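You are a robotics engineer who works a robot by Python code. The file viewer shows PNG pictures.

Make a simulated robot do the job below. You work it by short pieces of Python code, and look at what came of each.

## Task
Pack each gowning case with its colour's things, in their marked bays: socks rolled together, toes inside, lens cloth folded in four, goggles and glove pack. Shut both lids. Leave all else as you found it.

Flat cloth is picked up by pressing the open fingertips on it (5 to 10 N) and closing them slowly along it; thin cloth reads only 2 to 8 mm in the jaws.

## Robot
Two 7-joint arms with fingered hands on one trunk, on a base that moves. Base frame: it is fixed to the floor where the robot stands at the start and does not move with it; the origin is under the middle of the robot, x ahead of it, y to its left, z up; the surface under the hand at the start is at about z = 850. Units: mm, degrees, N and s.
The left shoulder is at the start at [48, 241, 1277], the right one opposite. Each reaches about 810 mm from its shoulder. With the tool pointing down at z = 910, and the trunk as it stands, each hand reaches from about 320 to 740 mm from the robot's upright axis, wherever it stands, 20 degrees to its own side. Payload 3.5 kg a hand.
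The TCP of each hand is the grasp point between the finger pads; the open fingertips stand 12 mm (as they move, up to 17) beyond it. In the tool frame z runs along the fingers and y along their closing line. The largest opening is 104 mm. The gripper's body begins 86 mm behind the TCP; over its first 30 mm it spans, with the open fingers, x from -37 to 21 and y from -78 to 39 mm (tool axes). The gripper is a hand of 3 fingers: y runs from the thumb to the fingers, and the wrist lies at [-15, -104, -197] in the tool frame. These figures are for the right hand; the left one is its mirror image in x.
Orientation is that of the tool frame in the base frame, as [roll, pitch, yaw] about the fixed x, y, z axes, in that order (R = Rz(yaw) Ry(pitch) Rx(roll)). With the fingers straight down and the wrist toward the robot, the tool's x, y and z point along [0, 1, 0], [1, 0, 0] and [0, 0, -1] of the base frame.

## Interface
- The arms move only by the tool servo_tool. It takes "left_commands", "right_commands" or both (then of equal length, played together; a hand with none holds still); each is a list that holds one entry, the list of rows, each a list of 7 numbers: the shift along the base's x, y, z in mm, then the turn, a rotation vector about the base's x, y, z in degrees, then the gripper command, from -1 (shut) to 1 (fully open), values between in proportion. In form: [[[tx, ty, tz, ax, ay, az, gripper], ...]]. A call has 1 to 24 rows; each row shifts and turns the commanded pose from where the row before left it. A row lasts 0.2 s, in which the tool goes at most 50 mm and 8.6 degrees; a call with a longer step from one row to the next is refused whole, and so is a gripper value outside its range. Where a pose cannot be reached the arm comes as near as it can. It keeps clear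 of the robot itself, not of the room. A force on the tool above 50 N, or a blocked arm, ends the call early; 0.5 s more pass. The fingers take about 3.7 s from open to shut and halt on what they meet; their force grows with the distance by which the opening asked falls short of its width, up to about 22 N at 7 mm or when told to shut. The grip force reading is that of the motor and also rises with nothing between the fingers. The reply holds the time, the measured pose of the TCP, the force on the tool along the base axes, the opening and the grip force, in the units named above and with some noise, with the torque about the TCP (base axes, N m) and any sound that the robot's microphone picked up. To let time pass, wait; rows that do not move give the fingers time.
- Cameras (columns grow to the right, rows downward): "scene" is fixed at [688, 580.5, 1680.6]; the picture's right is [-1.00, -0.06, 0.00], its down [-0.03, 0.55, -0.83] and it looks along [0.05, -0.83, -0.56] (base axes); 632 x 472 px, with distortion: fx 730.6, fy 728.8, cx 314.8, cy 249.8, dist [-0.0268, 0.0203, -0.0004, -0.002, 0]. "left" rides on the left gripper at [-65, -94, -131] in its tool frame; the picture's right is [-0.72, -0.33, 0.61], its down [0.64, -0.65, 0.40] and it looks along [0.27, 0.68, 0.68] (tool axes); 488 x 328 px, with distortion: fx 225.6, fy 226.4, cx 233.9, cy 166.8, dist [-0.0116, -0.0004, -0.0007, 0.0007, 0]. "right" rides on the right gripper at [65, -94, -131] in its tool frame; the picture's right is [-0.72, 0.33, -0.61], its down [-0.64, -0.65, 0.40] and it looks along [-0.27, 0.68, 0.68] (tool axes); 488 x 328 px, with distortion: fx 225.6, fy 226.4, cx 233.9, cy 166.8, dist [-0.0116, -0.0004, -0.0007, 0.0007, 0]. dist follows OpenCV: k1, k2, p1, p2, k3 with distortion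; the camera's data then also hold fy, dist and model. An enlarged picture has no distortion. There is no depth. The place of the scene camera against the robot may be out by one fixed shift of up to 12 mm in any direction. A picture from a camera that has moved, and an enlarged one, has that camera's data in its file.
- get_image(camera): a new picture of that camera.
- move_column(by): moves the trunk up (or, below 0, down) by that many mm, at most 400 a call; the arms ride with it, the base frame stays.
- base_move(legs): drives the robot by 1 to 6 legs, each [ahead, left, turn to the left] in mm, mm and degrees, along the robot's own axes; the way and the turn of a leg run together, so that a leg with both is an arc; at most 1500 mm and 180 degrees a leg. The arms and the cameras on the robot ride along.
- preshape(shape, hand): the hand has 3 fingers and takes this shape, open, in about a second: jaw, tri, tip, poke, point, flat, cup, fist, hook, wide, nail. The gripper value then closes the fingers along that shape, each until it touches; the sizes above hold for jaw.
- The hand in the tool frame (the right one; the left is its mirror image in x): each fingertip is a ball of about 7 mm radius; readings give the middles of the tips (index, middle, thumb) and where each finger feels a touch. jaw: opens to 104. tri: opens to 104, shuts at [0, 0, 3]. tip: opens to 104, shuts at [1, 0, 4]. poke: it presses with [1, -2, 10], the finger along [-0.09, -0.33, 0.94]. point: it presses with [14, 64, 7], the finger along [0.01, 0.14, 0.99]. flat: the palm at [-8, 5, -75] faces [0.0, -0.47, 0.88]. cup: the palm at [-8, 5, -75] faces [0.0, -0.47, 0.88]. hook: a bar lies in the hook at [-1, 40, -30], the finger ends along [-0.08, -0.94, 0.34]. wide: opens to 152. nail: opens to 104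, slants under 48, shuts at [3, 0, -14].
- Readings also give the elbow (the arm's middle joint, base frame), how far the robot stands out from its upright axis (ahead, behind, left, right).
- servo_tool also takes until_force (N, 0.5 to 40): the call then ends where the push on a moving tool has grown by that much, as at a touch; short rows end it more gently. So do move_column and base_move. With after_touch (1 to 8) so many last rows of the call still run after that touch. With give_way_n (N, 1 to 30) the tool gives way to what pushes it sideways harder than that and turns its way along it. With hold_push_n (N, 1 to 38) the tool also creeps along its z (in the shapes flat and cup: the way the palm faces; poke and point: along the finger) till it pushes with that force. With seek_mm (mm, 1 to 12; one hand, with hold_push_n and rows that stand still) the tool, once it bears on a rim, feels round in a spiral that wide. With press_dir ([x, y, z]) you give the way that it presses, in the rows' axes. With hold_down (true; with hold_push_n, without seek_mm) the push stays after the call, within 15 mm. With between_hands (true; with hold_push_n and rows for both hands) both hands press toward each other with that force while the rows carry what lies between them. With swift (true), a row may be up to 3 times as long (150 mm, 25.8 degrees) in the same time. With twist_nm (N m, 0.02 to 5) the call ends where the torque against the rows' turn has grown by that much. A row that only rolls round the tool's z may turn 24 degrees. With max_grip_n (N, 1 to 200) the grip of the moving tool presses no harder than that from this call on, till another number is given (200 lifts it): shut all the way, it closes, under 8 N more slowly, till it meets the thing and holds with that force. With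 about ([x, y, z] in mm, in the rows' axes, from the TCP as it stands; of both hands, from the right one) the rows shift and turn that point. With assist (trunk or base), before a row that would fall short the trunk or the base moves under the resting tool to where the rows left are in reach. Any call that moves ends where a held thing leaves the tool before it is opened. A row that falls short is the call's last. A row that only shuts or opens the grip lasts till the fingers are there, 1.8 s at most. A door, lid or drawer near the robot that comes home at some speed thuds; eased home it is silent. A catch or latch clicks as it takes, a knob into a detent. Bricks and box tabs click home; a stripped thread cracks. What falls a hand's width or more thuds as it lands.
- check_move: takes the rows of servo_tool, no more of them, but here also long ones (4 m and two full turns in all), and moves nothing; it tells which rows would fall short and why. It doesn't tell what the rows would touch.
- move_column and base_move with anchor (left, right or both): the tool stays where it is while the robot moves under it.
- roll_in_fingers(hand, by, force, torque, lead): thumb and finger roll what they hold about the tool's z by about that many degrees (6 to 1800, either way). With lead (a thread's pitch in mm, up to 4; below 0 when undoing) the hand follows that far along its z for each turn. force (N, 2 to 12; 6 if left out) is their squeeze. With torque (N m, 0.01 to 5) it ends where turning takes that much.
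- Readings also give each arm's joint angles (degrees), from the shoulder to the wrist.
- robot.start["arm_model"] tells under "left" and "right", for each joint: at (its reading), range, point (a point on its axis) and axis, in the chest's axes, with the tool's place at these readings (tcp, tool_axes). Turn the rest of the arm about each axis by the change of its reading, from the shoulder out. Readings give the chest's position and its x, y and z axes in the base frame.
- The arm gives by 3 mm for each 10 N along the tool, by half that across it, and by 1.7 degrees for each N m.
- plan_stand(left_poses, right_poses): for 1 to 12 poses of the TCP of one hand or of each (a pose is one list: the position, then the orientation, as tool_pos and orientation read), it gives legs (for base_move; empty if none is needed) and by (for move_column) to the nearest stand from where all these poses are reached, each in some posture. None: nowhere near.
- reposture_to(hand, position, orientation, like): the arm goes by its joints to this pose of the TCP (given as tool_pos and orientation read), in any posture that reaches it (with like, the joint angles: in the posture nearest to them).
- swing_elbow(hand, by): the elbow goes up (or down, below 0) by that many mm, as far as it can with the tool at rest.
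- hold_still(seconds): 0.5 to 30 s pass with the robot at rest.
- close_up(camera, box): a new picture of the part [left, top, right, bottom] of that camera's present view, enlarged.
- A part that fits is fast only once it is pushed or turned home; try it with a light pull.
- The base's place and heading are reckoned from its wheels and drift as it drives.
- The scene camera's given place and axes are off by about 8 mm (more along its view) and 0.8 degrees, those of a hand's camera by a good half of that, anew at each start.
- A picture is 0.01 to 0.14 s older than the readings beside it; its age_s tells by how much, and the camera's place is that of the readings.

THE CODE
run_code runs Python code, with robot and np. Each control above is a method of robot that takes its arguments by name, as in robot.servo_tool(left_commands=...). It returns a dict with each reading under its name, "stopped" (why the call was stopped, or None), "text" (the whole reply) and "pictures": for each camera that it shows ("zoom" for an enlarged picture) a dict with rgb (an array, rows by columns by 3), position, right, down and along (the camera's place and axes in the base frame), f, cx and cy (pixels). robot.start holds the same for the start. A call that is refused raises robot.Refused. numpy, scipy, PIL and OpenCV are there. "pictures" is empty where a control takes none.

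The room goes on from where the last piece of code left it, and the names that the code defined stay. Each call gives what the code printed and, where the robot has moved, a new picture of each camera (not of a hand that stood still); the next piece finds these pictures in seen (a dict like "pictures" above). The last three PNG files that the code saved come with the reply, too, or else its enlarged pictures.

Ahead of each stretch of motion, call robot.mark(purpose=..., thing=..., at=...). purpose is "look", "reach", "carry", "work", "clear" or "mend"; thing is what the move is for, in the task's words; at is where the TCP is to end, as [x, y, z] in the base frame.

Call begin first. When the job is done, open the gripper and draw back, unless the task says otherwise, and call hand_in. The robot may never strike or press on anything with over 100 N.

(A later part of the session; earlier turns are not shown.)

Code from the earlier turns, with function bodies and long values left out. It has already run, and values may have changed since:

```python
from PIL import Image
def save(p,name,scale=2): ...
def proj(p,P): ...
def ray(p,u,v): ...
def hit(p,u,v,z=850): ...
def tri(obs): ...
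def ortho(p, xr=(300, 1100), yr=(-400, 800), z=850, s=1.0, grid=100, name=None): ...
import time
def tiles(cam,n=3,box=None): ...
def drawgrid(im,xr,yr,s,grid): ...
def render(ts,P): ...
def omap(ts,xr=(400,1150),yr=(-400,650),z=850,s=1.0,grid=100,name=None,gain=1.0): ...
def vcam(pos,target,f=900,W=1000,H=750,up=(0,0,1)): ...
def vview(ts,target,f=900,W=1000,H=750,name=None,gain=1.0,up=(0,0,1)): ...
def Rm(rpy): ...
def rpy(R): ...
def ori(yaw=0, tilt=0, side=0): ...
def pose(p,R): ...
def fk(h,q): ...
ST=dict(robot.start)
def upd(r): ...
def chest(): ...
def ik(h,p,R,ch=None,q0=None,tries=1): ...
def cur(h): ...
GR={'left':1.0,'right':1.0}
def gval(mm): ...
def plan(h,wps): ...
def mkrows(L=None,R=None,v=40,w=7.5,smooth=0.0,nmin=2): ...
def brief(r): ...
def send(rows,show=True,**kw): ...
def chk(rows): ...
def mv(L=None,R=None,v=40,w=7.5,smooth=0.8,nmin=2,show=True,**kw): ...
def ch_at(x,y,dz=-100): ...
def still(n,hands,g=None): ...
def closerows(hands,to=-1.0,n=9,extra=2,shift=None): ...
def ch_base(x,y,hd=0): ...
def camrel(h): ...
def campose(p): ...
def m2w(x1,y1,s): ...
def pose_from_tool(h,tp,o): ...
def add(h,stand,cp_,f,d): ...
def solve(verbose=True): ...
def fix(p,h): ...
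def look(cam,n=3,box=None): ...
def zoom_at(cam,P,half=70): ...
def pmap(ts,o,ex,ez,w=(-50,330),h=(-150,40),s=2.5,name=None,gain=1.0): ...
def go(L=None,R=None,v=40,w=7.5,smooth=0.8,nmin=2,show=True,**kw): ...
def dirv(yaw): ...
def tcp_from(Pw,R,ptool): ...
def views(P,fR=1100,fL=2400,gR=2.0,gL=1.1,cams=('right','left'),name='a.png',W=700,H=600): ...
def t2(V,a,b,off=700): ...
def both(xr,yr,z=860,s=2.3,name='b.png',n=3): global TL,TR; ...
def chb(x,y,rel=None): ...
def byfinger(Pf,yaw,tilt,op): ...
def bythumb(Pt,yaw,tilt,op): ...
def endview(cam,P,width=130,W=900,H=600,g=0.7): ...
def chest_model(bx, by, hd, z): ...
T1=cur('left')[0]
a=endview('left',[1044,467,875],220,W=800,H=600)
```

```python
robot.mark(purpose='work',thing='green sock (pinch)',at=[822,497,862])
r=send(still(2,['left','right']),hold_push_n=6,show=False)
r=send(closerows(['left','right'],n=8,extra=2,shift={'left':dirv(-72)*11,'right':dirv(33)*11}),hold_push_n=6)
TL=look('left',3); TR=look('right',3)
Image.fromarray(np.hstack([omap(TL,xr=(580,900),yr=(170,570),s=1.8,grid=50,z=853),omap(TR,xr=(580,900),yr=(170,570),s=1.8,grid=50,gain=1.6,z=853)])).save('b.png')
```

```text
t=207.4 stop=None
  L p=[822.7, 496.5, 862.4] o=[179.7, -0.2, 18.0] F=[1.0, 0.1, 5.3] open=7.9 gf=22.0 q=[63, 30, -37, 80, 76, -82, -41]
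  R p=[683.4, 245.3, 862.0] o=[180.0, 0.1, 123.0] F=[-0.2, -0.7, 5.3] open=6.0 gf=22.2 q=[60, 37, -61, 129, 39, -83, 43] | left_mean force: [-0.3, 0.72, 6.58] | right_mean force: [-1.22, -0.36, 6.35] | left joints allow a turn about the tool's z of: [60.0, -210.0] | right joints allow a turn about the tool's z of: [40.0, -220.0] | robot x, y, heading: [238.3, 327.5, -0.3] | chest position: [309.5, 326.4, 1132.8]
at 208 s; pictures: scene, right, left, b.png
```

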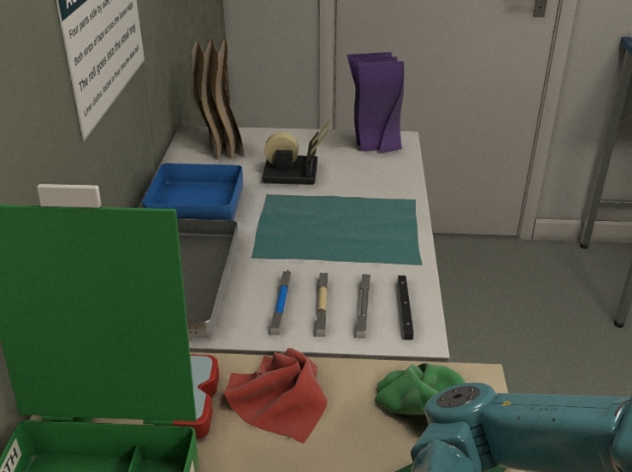

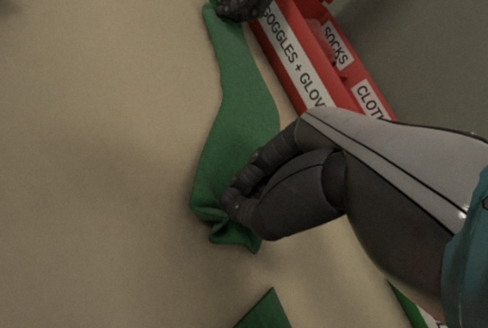

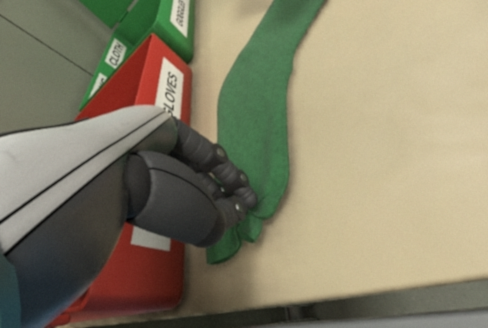

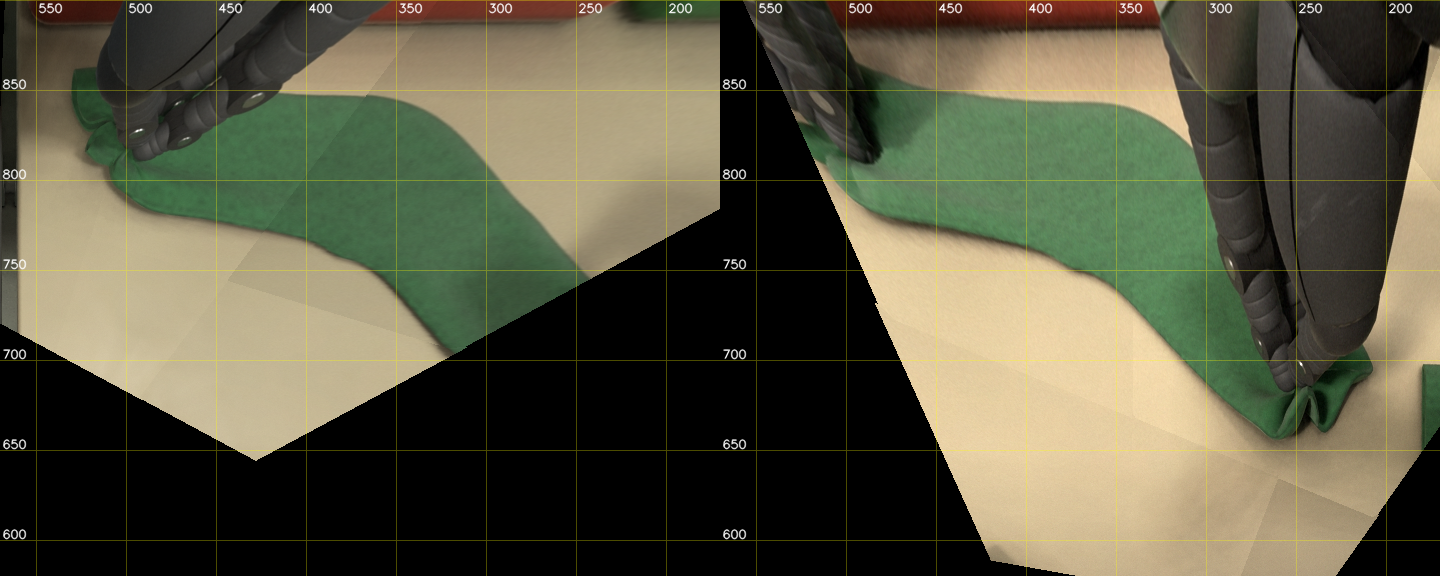

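```python
robot.mark(purpose='carry',thing='green sock',at=[690,112,1000])
r=go(L=[([823,492,885],),([800,440,935],)],R=[([687,248,885],),([664,197,935],)],v=30,show=False)
r=upd(robot.move_column(by=72))
r=upd(robot.base_move(legs=[[-112,-143,0]])); brief(r)
r=go(L=[([690,112,995],)],R=[([554,-131,995],)],v=35)
time.sleep(1.5)
TL=look('left',3); TR=look('right',3)
omap(TL,xr=(400,800),yr=(-250,250),s=2,name='a.png',grid=50,z=853)
omap(TR,xr=(400,800),yr=(-250,250),s=2,name='b.png',grid=50,gain=1.6,z=853)
a=cur('right')[0]; b=cur('left')[0]; ex=(b-a)/np.linalg.norm(b-a)
Image.fromarray(np.vstack([pmap(TL,a,ex,[0,0,1]),pmap(TR,a,ex,[0,0,1],gain=1.4)])).save('c.png')
```

```text
t=212.6 stop=None
  L p=[698.5, 323.1, 979.6] o=[179.9, 0.0, 17.9] F=[0.0, -0.6, -0.6] open=0.0 gf=3.1 q=[64, 24, -34, 78, 72, -88, -37]
  R p=[563.4, 80.1, 979.8] o=[-179.8, 0.1, 123.1] F=[-0.2, 0.8, -0.3] open=0.0 gf=4.0 q=[55, 36, -47, 129, 47, -91, 35] | robot x, y, heading: [129.9, 183.7, -0.3] | chest position: [175.1, 184.5, 1204.9]
t=214.6 stop=None
  L p=[690.1, 112.0, 995.1] o=[180.0, 0.0, 17.9] F=[0.2, 0.1, -1.0] open=0.0 gf=2.8 q=[73, -1, -47, 64, 61, -79, -22]
  R p=[554.6, -131.3, 995.1] o=[-179.8, 0.1, 123.2] F=[0.7, 0.9, 0.2] open=0.0 gf=3.4 q=[33, 80, -23, 125, 81, -60, 6] | left joints allow a turn about the tool's z of: [30.0, -110.0] | right joints allow a turn about the tool's z of: [140.0, -190.0] | robot x, y, heading: [129.6, 183.3, -0.3] | chest position: [175.3, 184.7, 1204.6]
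at 215 s; pictures: scene, right, left, a.png, b.png, c.png
```

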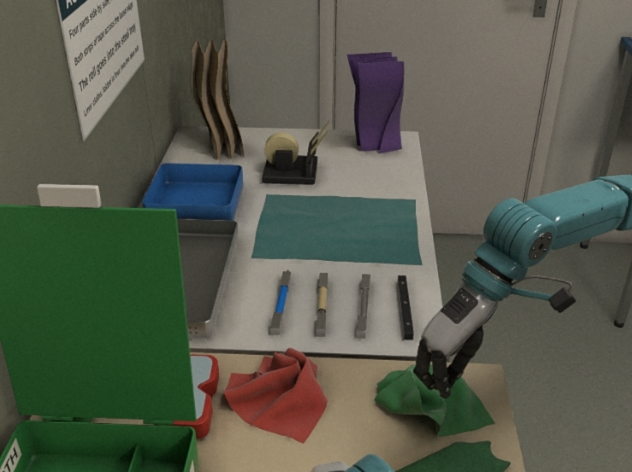

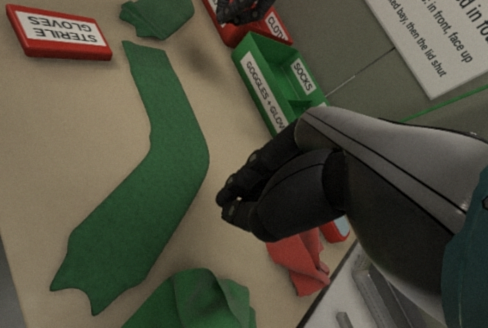

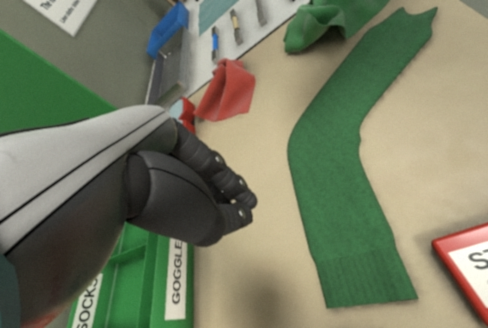

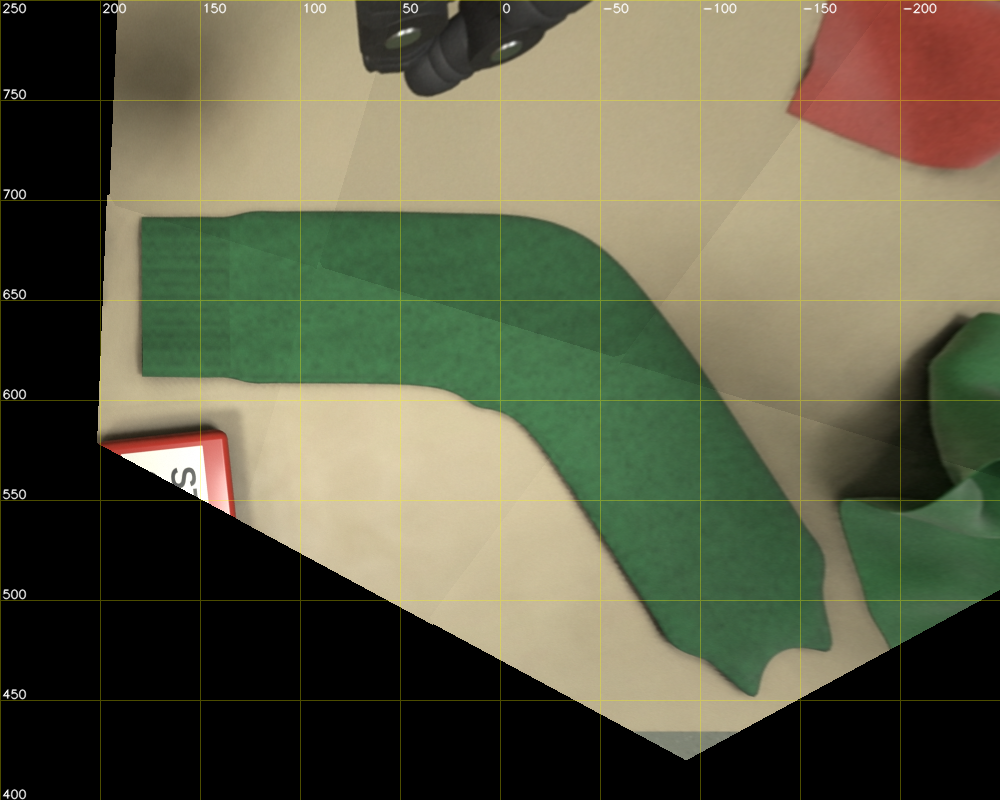

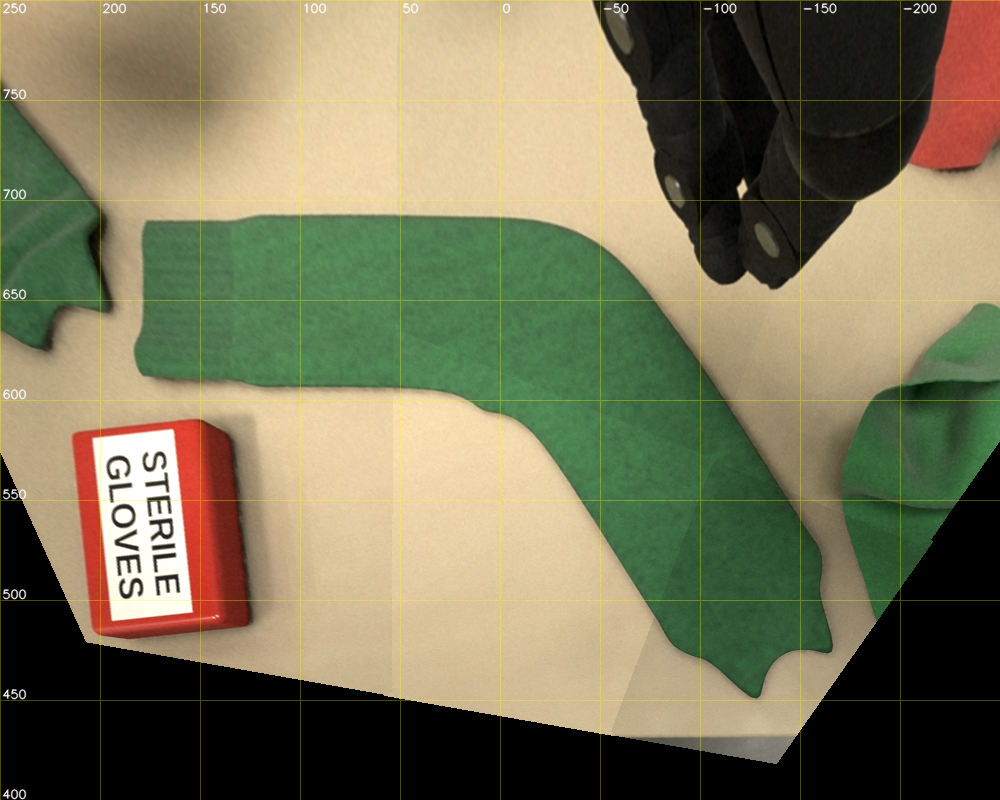

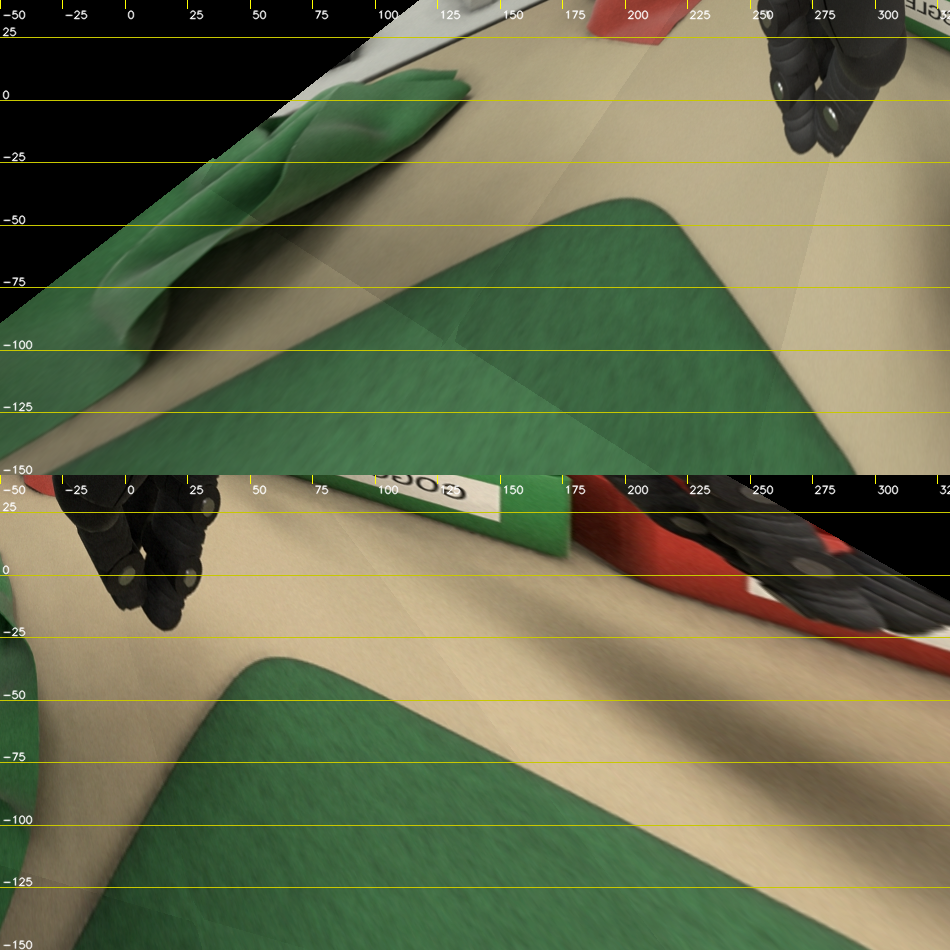

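```python
omap(TR,xr=(550,950),yr=(130,620),s=2,name='b.png',grid=50,gain=1.6,z=853)
```

```text
at 215 s; pictures: b.png
```

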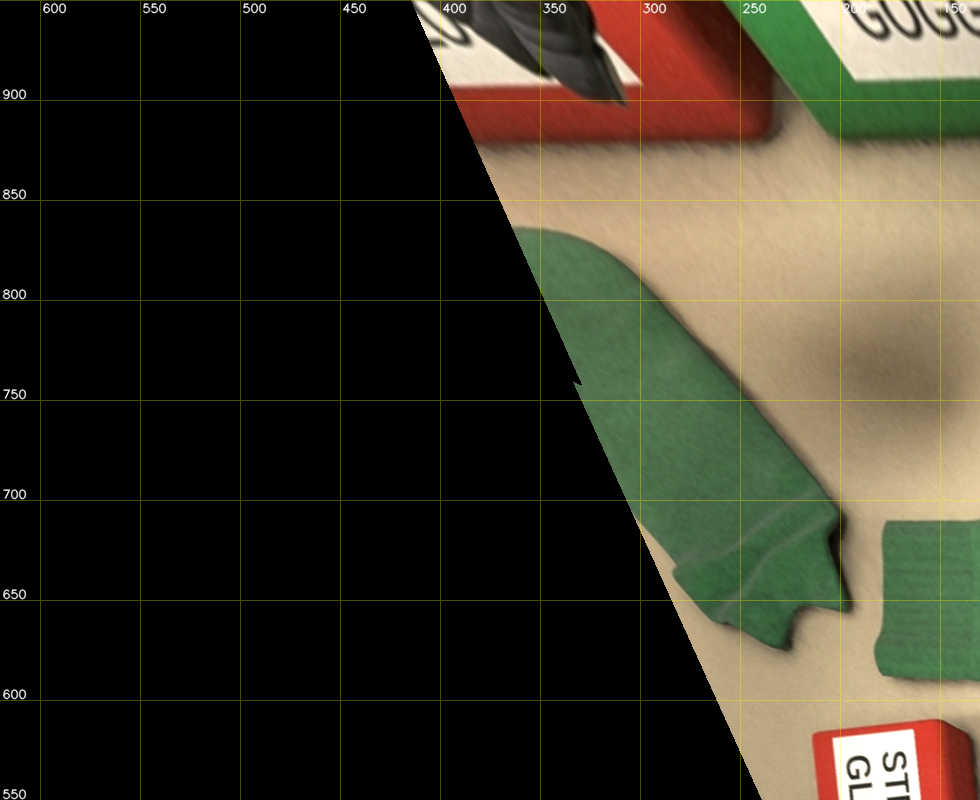

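```python
robot.mark(purpose='mend',thing='green sock',at=[815,500,935])
r=upd(robot.base_move(legs=[[98,130,0]]))
r=go(L=[([812,500,935],ori(-75),48)],R=[([672,240,935],ori(33),48)],v=35,nmin=9)
TL=look('left',3); TR=look('right',3)
Image.fromarray(np.hstack([omap(TL,xr=(580,900),yr=(170,570),s=1.8,grid=50,z=853),omap(TR,xr=(580,900),yr=(170,570),s=1.8,grid=50,gain=1.6,z=853)])).save('b.png')
```

```text
t=218.9 stop=None
  L p=[812.2, 499.8, 934.9] o=[-179.8, -0.2, 15.2] F=[0.2, -0.3, -0.4] open=47.5 gf=0.1 q=[63, 26, -35, 68, 75, -85, -52]
  R p=[672.2, 239.9, 934.7] o=[-179.7, 0.1, 123.1] F=[0.0, 0.3, -0.2] open=46.2 gf=0.0 q=[50, 30, -51, 123, 37, -87, 33] | left joints allow a turn about the tool's z of: [40.0, -130.0] | right joints allow a turn about the tool's z of: [40.0, -210.0] | robot x, y, heading: [227.1, 314.3, -0.3] | chest position: [272.7, 312.4, 1204.6]
at 219 s; pictures: scene, right, left, b.png
```

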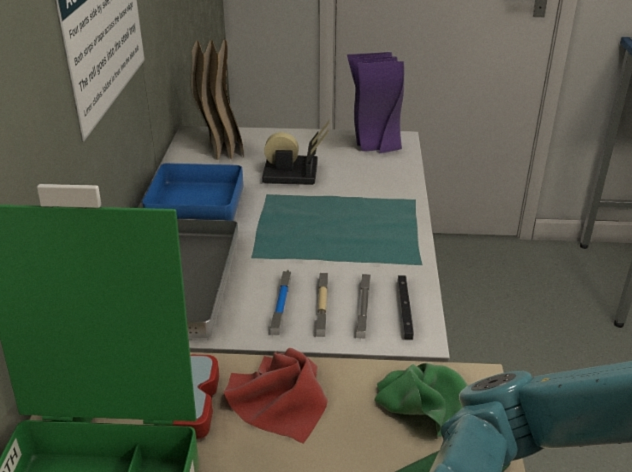

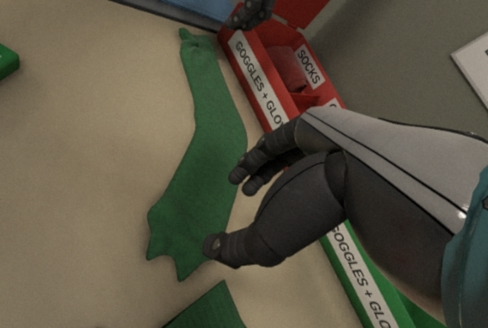

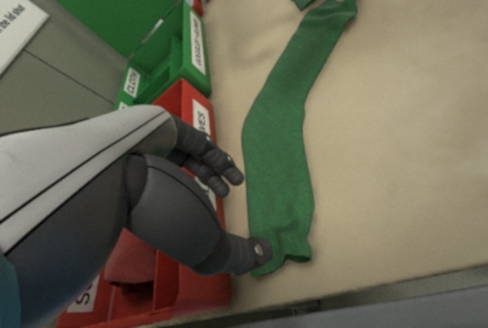

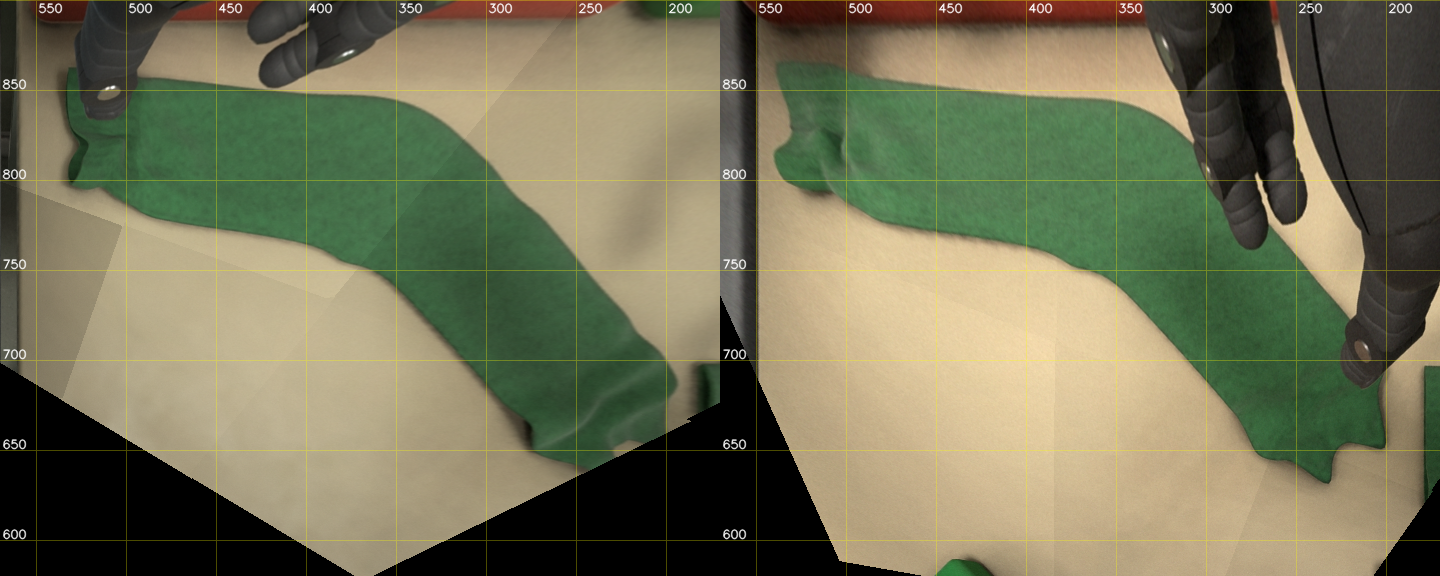

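```python
robot.mark(purpose='mend',thing='green sock (pinch)',at=[821,490,862])
r=go(L=[([821,490,900],ori(-82),48),([821,490,867],)],R=[([685,250,900],ori(38),48),([685,250,867],)],v=20,show=False)
r=send(still(3,['left','right']),hold_push_n=6,show=False)
r=send(closerows(['left','right'],n=10,extra=2,shift={'left':dirv(-82)*16,'right':dirv(38)*16}),hold_push_n=6,max_grip_n=12)
pl=cur('left')[0];pr=cur('right')[0]
r=go(L=[(pl+[-2,-3,14],),(pl+[-8,-14,55],)],R=[(pr+[2,3,14],),(pr+[-3,-4,55],)],v=12)
```

```text
t=224.4 stop=None
  L p=[822.1, 473.2, 861.9] o=[179.5, -0.1, 8.0] F=[-0.5, 1.2, 7.0] open=10.0 gf=12.2 q=[63, 18, -37, 50, 75, -80, -69]
  R p=[697.8, 261.2, 860.9] o=[179.3, -0.4, 128.1] F=[-0.9, 0.2, 6.4] open=13.8 gf=12.2 q=[45, 27, -55, 110, 33, -72, 23] | left_mean force: [-0.55, 1.23, 6.82] | right_mean force: [-1.53, -0.06, 6.17] | left joints allow a turn about the tool's z of: [10.0, -180.0] | right joints allow a turn about the tool's z of: [80.0, -180.0] | robot x, y, heading: [227.1, 314.3, -0.3] | chest position: [271.6, 312.4, 1204.7]
t=226.1 stop=None
  L p=[814.8, 459.5, 913.5] o=[179.7, 0.0, 8.0] F=[0.4, -0.5, -0.5] open=8.4 gf=11.8 q=[64, 20, -36, 60, 74, -85, -59]
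  R p=[694.7, 256.5, 912.8] o=[179.6, -0.4, 128.1] F=[0.1, 0.1, -0.5] open=7.0 gf=11.7 q=[50, 27, -52, 115, 38, -80, 25] | left joints allow a turn about the tool's z of: [30.0, -190.0] | right joints allow a turn about the tool's z of: [60.0, -190.0] | robot x, y, heading: [227.1, 314.3, -0.3] | chest position: [272.7, 312.5, 1204.6]
at 226 s; pictures: scene, right, left
```

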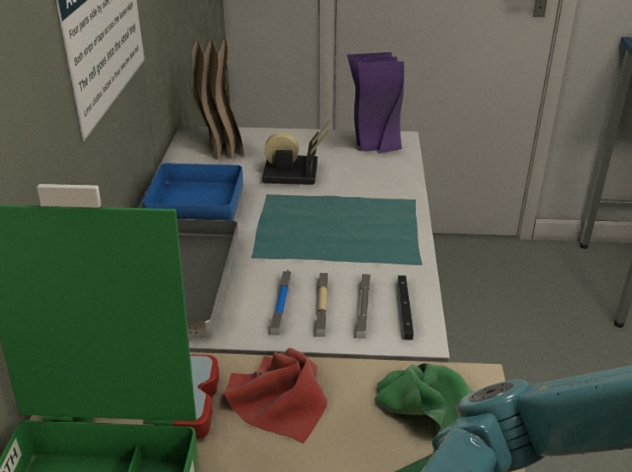

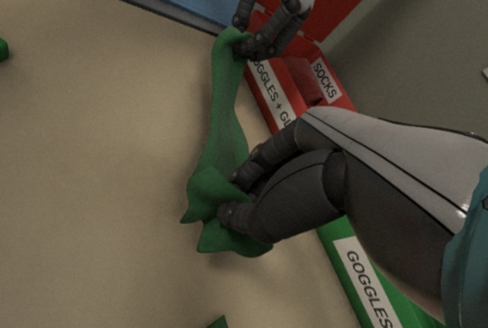

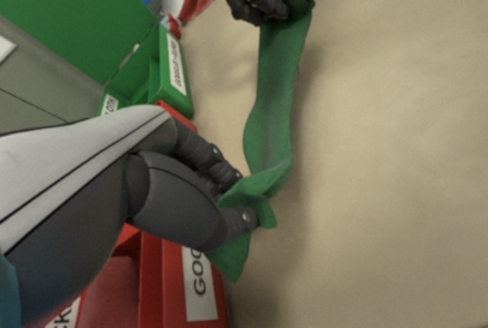

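```python
def held(h,lo=1.5):
    if ST[h+'_opening']<lo: raise Exception(h+' hand is empty')
robot.mark(purpose='carry',thing='green sock',at=[692,85,990])
r=go(L=[([806,400,995],ori(-76))],R=[([688,186,995],ori(32))],v=30); held('left');held('right')
r=upd(robot.base_move(legs=[[-99,-132,0]])); brief(r); held('left');held('right')
r=go(L=[([688,90,990],ori(-74))],R=[([570,-126,990],ori(30))],v=35); held('left');held('right')
time.sleep(1.5)
TL=look('left',3); TR=look('right',3)
omap(TL,xr=(400,800),yr=(-250,250),s=2,name='a.png',grid=50,z=853)
omap(TR,xr=(400,800),yr=(-250,250),s=2,name='b.png',grid=50,gain=1.6,z=853)
a=cur('right')[0]; b=cur('left')[0]; ex=(b-a)/np.linalg.norm(b-a)
Image.fromarray(np.vstack([pmap(TL,a,ex,[0,0,1]),pmap(TR,a,ex,[0,0,1],gain=1.4)])).save('c.png')
```

```text
t=227.7 stop=None
  L p=[805.7, 399.9, 994.9] o=[179.9, 0.1, 13.8] F=[0.2, -0.3, -0.8] open=8.2 gf=12.1 q=[69, 16, -37, 71, 71, -88, -39]
  R p=[688.4, 185.8, 994.9] o=[-180.0, 0.1, 121.9] F=[-0.2, 0.5, -0.5] open=6.1 gf=11.9 q=[55, 36, -41, 125, 50, -91, 29] | left joints allow a turn about the tool's z of: [40.0, -180.0] | right joints allow a turn about the tool's z of: [130.0, -200.0] | robot x, y, heading: [227.1, 314.3, -0.3] | chest position: [272.8, 312.6, 1204.6]
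t=229.6 stop=None
  L p=[708.3, 266.8, 994.3] o=[-179.8, 0.2, 13.9] F=[0.1, -0.6, -0.6] open=8.2 gf=11.6 q=[69, 16, -37, 71, 71, -88, -39]
  R p=[591.1, 53.0, 994.4] o=[-180.0, 0.2, 121.9] F=[0.5, 0.4, -0.9] open=6.1 gf=11.9 q=[55, 36, -42, 125, 50, -91, 29] | robot x, y, heading: [129.5, 181.5, -0.1] | chest position: [175.5, 179.5, 1204.6]
t=232.3 stop=None
  L p=[688.2, 90.9, 990.1] o=[179.9, 0.1, 15.8] F=[-0.2, -0.3, -0.6] open=8.2 gf=12.4 q=[75, -2, -51, 61, 65, -76, -24]
  R p=[569.7, -125.9, 990.7] o=[-179.9, 0.0, 120.2] F=[0.1, 0.9, -0.3] open=6.1 gf=11.9 q=[33, 71, -19, 124, 73, -69, 10] | left joints allow a turn about the tool's z of: [30.0, -110.0] | right joints allow a turn about the tool's z of: [140.0, -190.0] | robot x, y, heading: [129.3, 181.2, 0.0] | chest position: [175.0, 179.0, 1204.2]
at 232 s; pictures: scene, right, left, a.png, b.png, c.png
```

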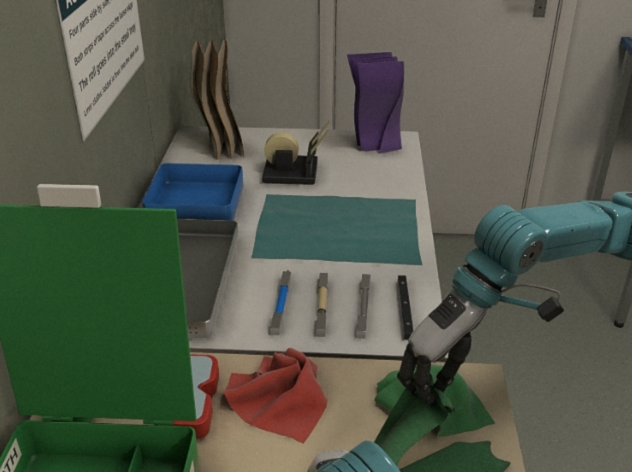

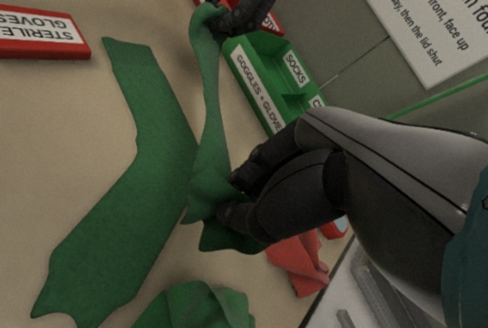

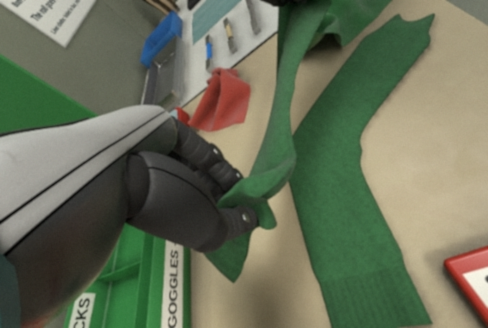

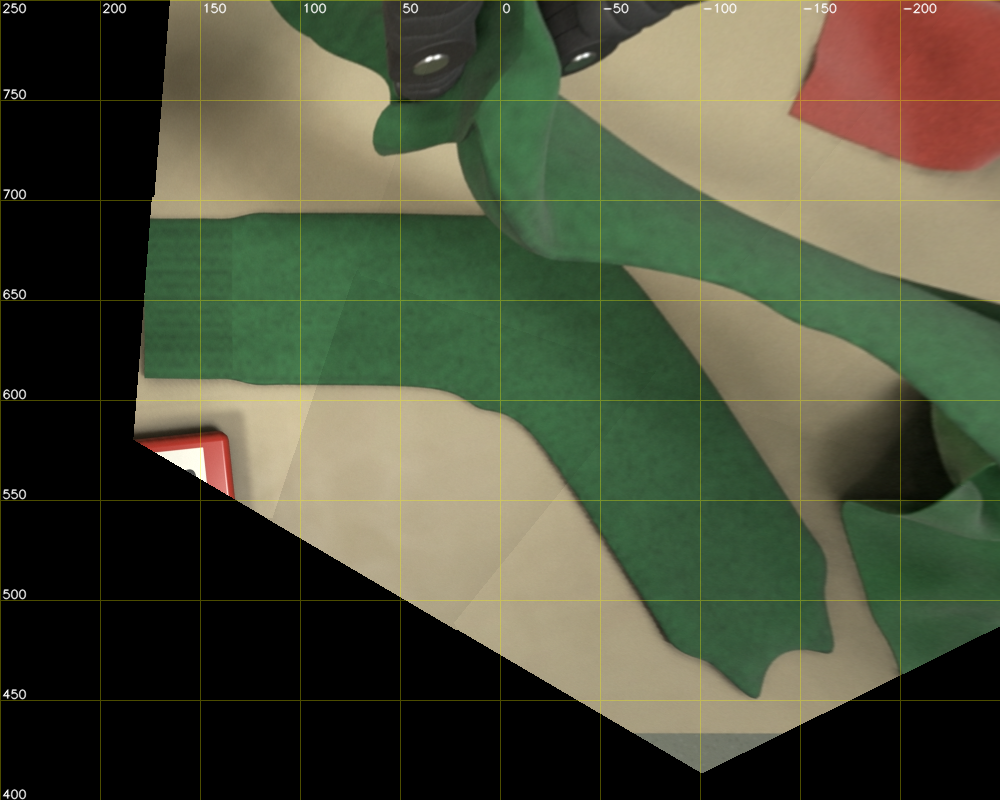

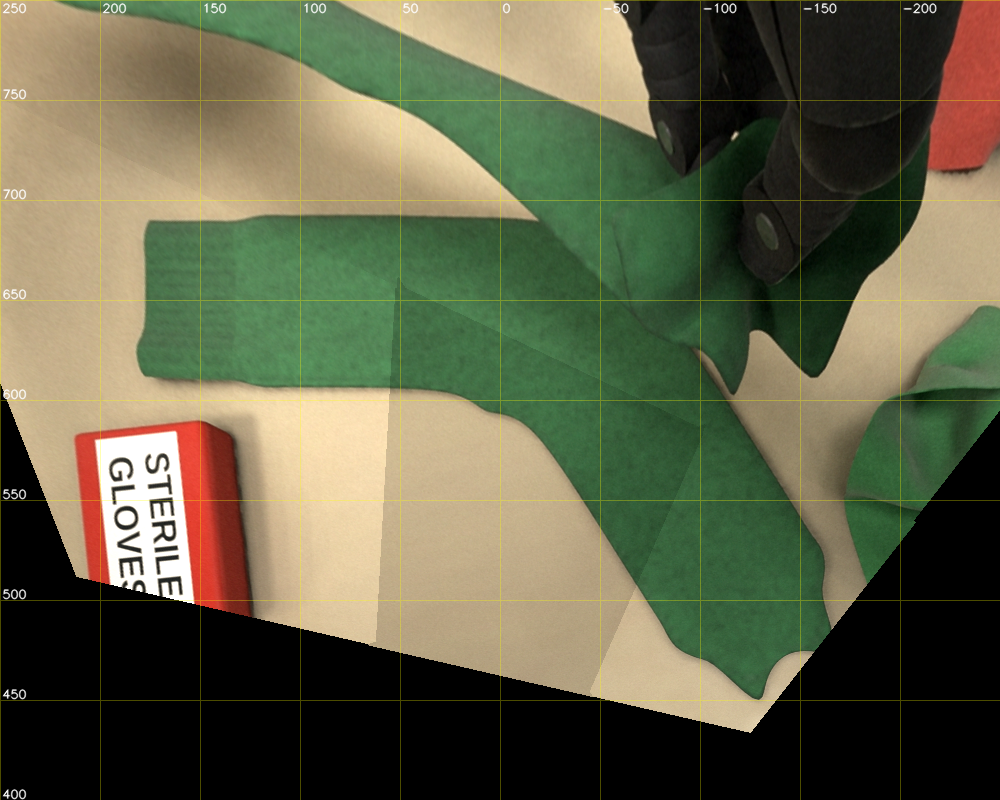

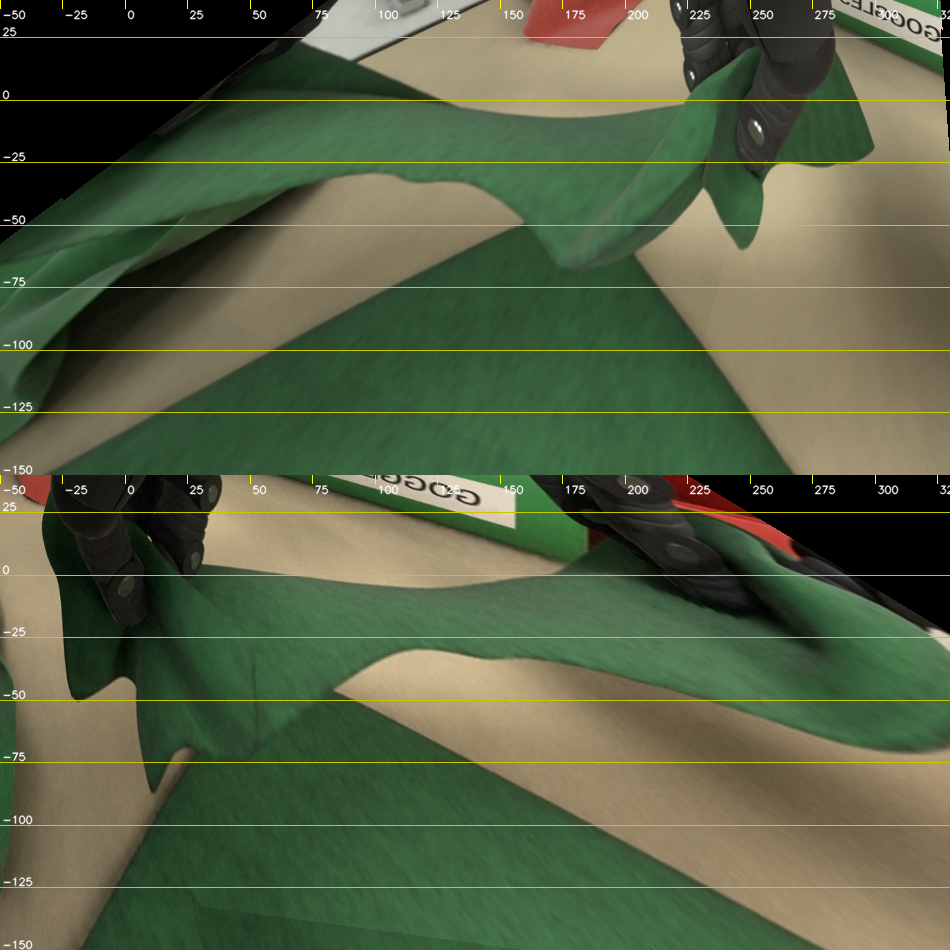

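```python
Lt=np.array([651,106,0.]); Rt=np.array([534,-109,0.]); n=np.array([0.878,-0.48,0])
prof=[(27,955),(20,928),(8,897),(0,874)]
robot.mark(purpose='carry',thing='green sock',at=[651,106,874])
r=go(L=[(Lt+n*o+[0,0,z],) for o,z in prof],R=[(Rt+n*o+[0,0,z],) for o,z in prof],v=18,smooth=0.6)
both((420,760),(-200,200),z=856,s=1.8)
```

```text
t=234.4 stop=None
  L p=[651.1, 106.0, 873.5] o=[179.9, 0.1, 15.8] F=[-0.1, -0.3, -0.1] open=8.2 gf=11.9 q=[62, 4, -59, 70, 61, -65, -23]
  R p=[533.5, -109.6, 873.7] o=[180.0, 0.0, 120.2] F=[0.0, 0.5, 0.5] open=6.1 gf=11.5 q=[12, 71, -23, 127, 54, -51, 15] | left joints allow a turn about the tool's z of: [40.0, -120.0] | right joints allow a turn about the tool's z of: [70.0, -200.0] | robot x, y, heading: [129.3, 181.2, 0.0] | chest position: [174.8, 179.0, 1204.9]
at 234 s; pictures: scene, right, left, b.png
```

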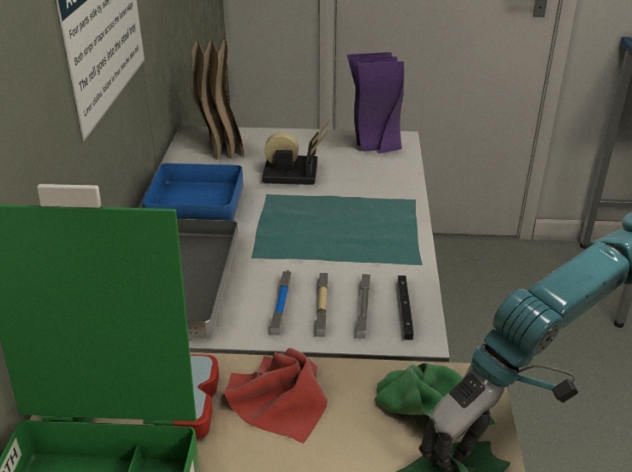

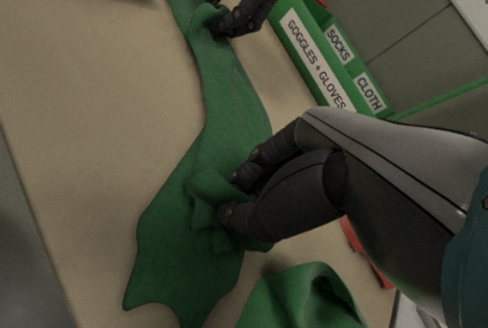

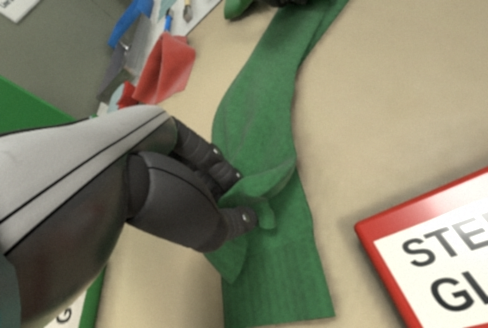

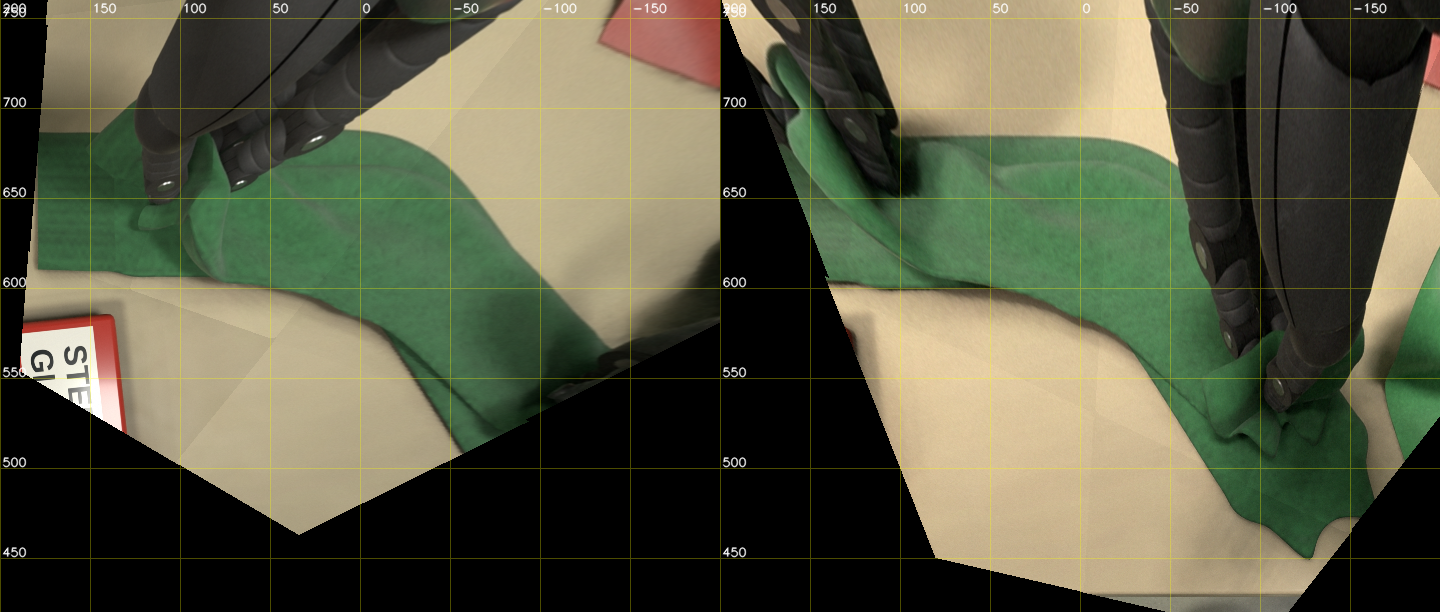

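```python
robot.mark(purpose='clear',thing='green sock',at=[515,-120,900])
r=go(L=[([652,106,868],)],R=[([535,-109,868],)],v=5,show=False)
r=send(still(2,['left','right']),hold_push_n=2)
pl=cur('left')[0];pr=cur('right')[0]
GR['left']=gval(8);GR['right']=gval(6)
r=go(L=[(pl+[0,24,0.5],None,54)],R=[(pr-dirv(32)*24+[0,0,0.5],None,54)],v=2.0,nmin=11,show=False,max_grip_n=200)
pl=cur('left')[0];pr=cur('right')[0]
r=go(L=[(pl+[0,2,20],),([585,230,960],ori(-60),50)],R=[(pr+[0,0,15],),(pr+[0,0,42],)],v=22)
both((420,760),(-200,200),z=856,s=1.8); V=views([510,-120,860])
```

```text
t=236.0 stop=None
  L p=[651.7, 106.1, 867.4] o=[179.9, 0.1, 15.9] F=[0.0, -0.6, 0.2] open=8.2 gf=12.2 q=[62, 4, -59, 70, 61, -64, -24]
  R p=[535.1, -109.0, 867.4] o=[-179.9, 0.0, 120.2] F=[-0.4, 1.1, 1.1] open=6.1 gf=12.2 q=[12, 70, -24, 126, 53, -51, 15] | left_mean force: [0.07, -0.53, 0.03] | right_mean force: [-0.28, 1.07, 1.32] | left joints allow a turn about the tool's z of: [40.0, -120.0] | right joints allow a turn about the tool's z of: [80.0, -200.0] | robot x, y, heading: [129.3, 181.2, 0.0] | chest position: [174.8, 179.0, 1204.9]
t=241.6 stop=None
  L p=[585.4, 230.1, 960.3] o=[-179.9, -0.1, 30.1] F=[0.6, -0.6, -1.1] open=51.4 gf=0.0 q=[57, 29, -50, 113, 59, -80, 5]
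  R p=[514.3, -121.5, 910.1] o=[-179.9, 0.1, 120.2] F=[0.2, 0.6, -0.8] open=52.9 gf=0.1 q=[6, 84, -18, 133, 59, -45, 21] | left joints allow a turn about the tool's z of: [180.0, -150.0] | right joints allow a turn about the tool's z of: [70.0, -210.0] | robot x, y, heading: [129.3, 181.2, 0.0] | chest position: [174.8, 178.9, 1204.9]
at 242 s; pictures: scene, right, left, b.png, a.png
```

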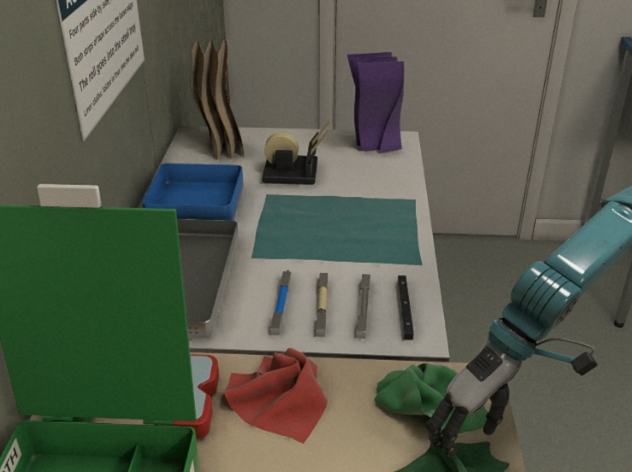

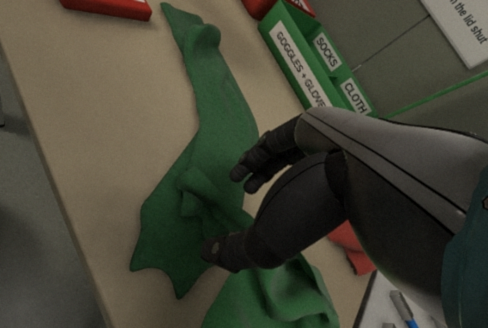

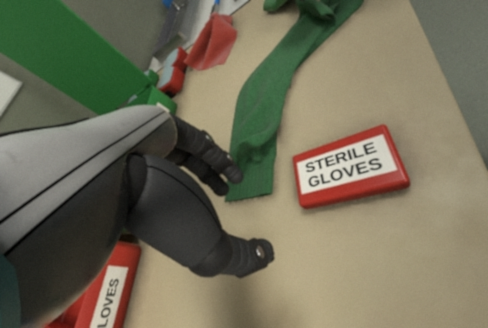

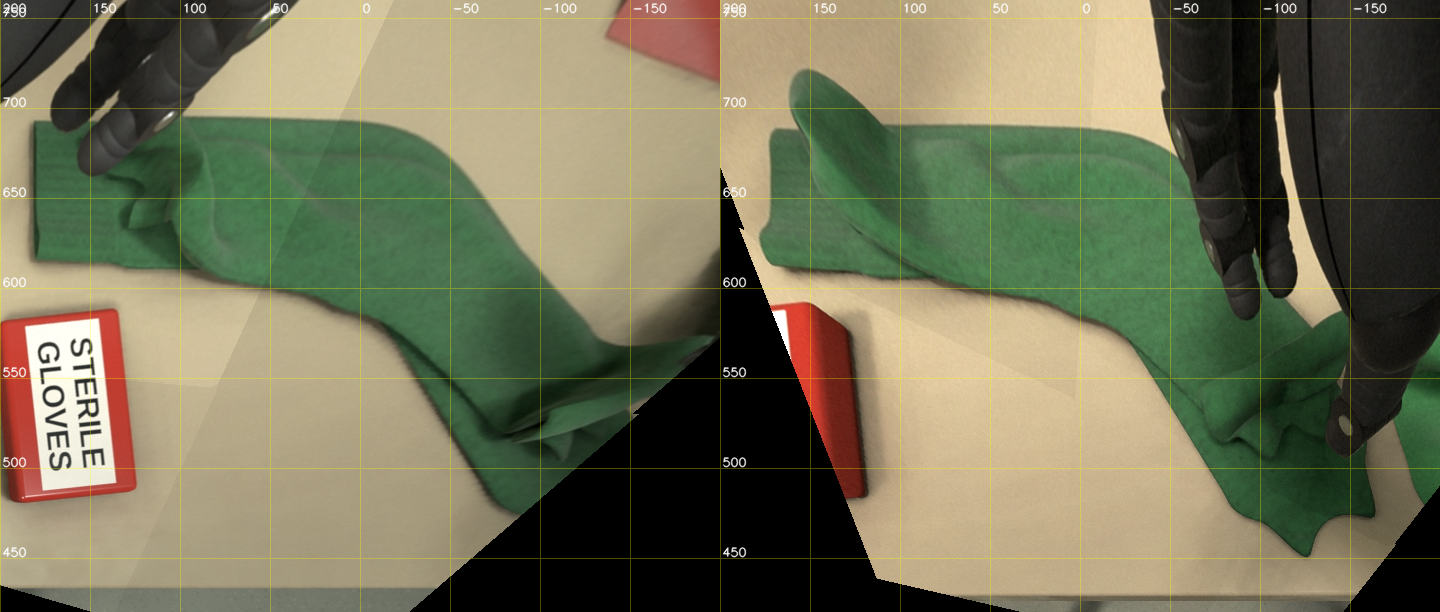

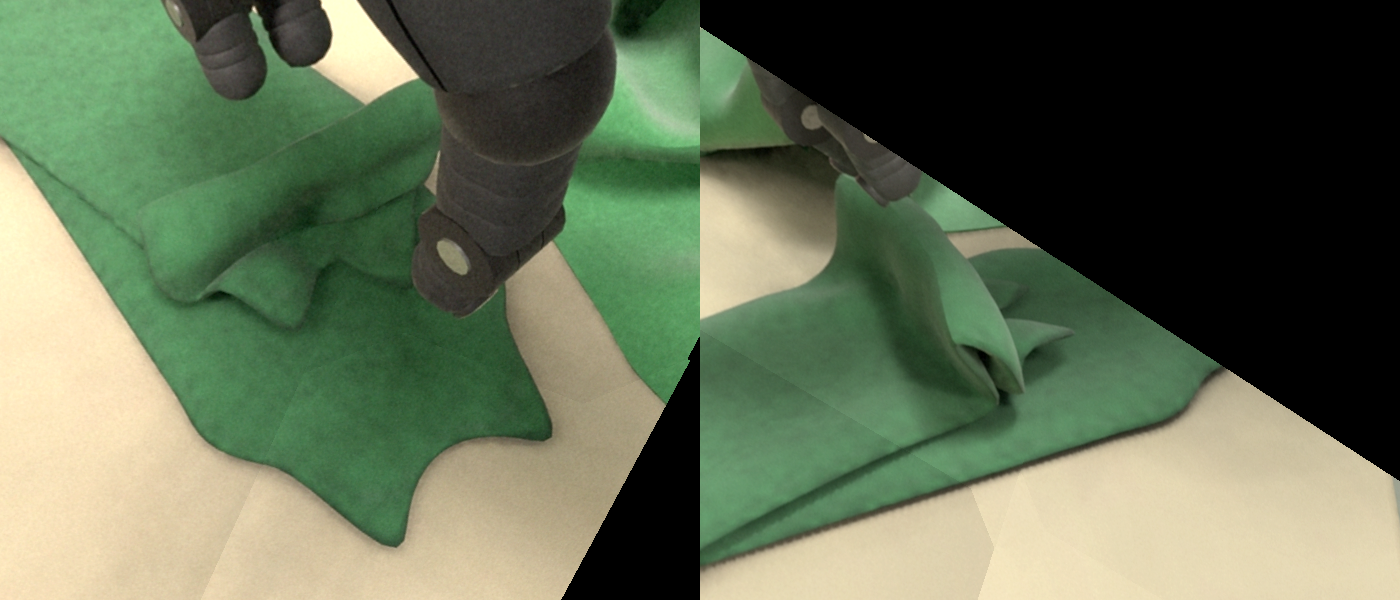

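```python
print('spike1',t2(V,(293,326),(1072,333)),'ridgeL',t2(V,(195,302),(1022,393)),'frontbase L',t2(V,(145,250),(997,402)))
print('notch',hit(V['right'],335,262,z=860),'back base',hit(V['right'],315,235,z=862))
V2=views([650,110,865],name='a.png')
```

```text
spike1 ([504.0, -105.9, 859.2], 0.0) ridgeL ([513.9, -82.0, 857.1], 0.2) frontbase L ([521.2, -70.1, 864.4], 3.1)
notch [ 521.3 -117.   860. ] back base [ 528.5 -112.3  862. ]
at 242 s; pictures: a.png
```

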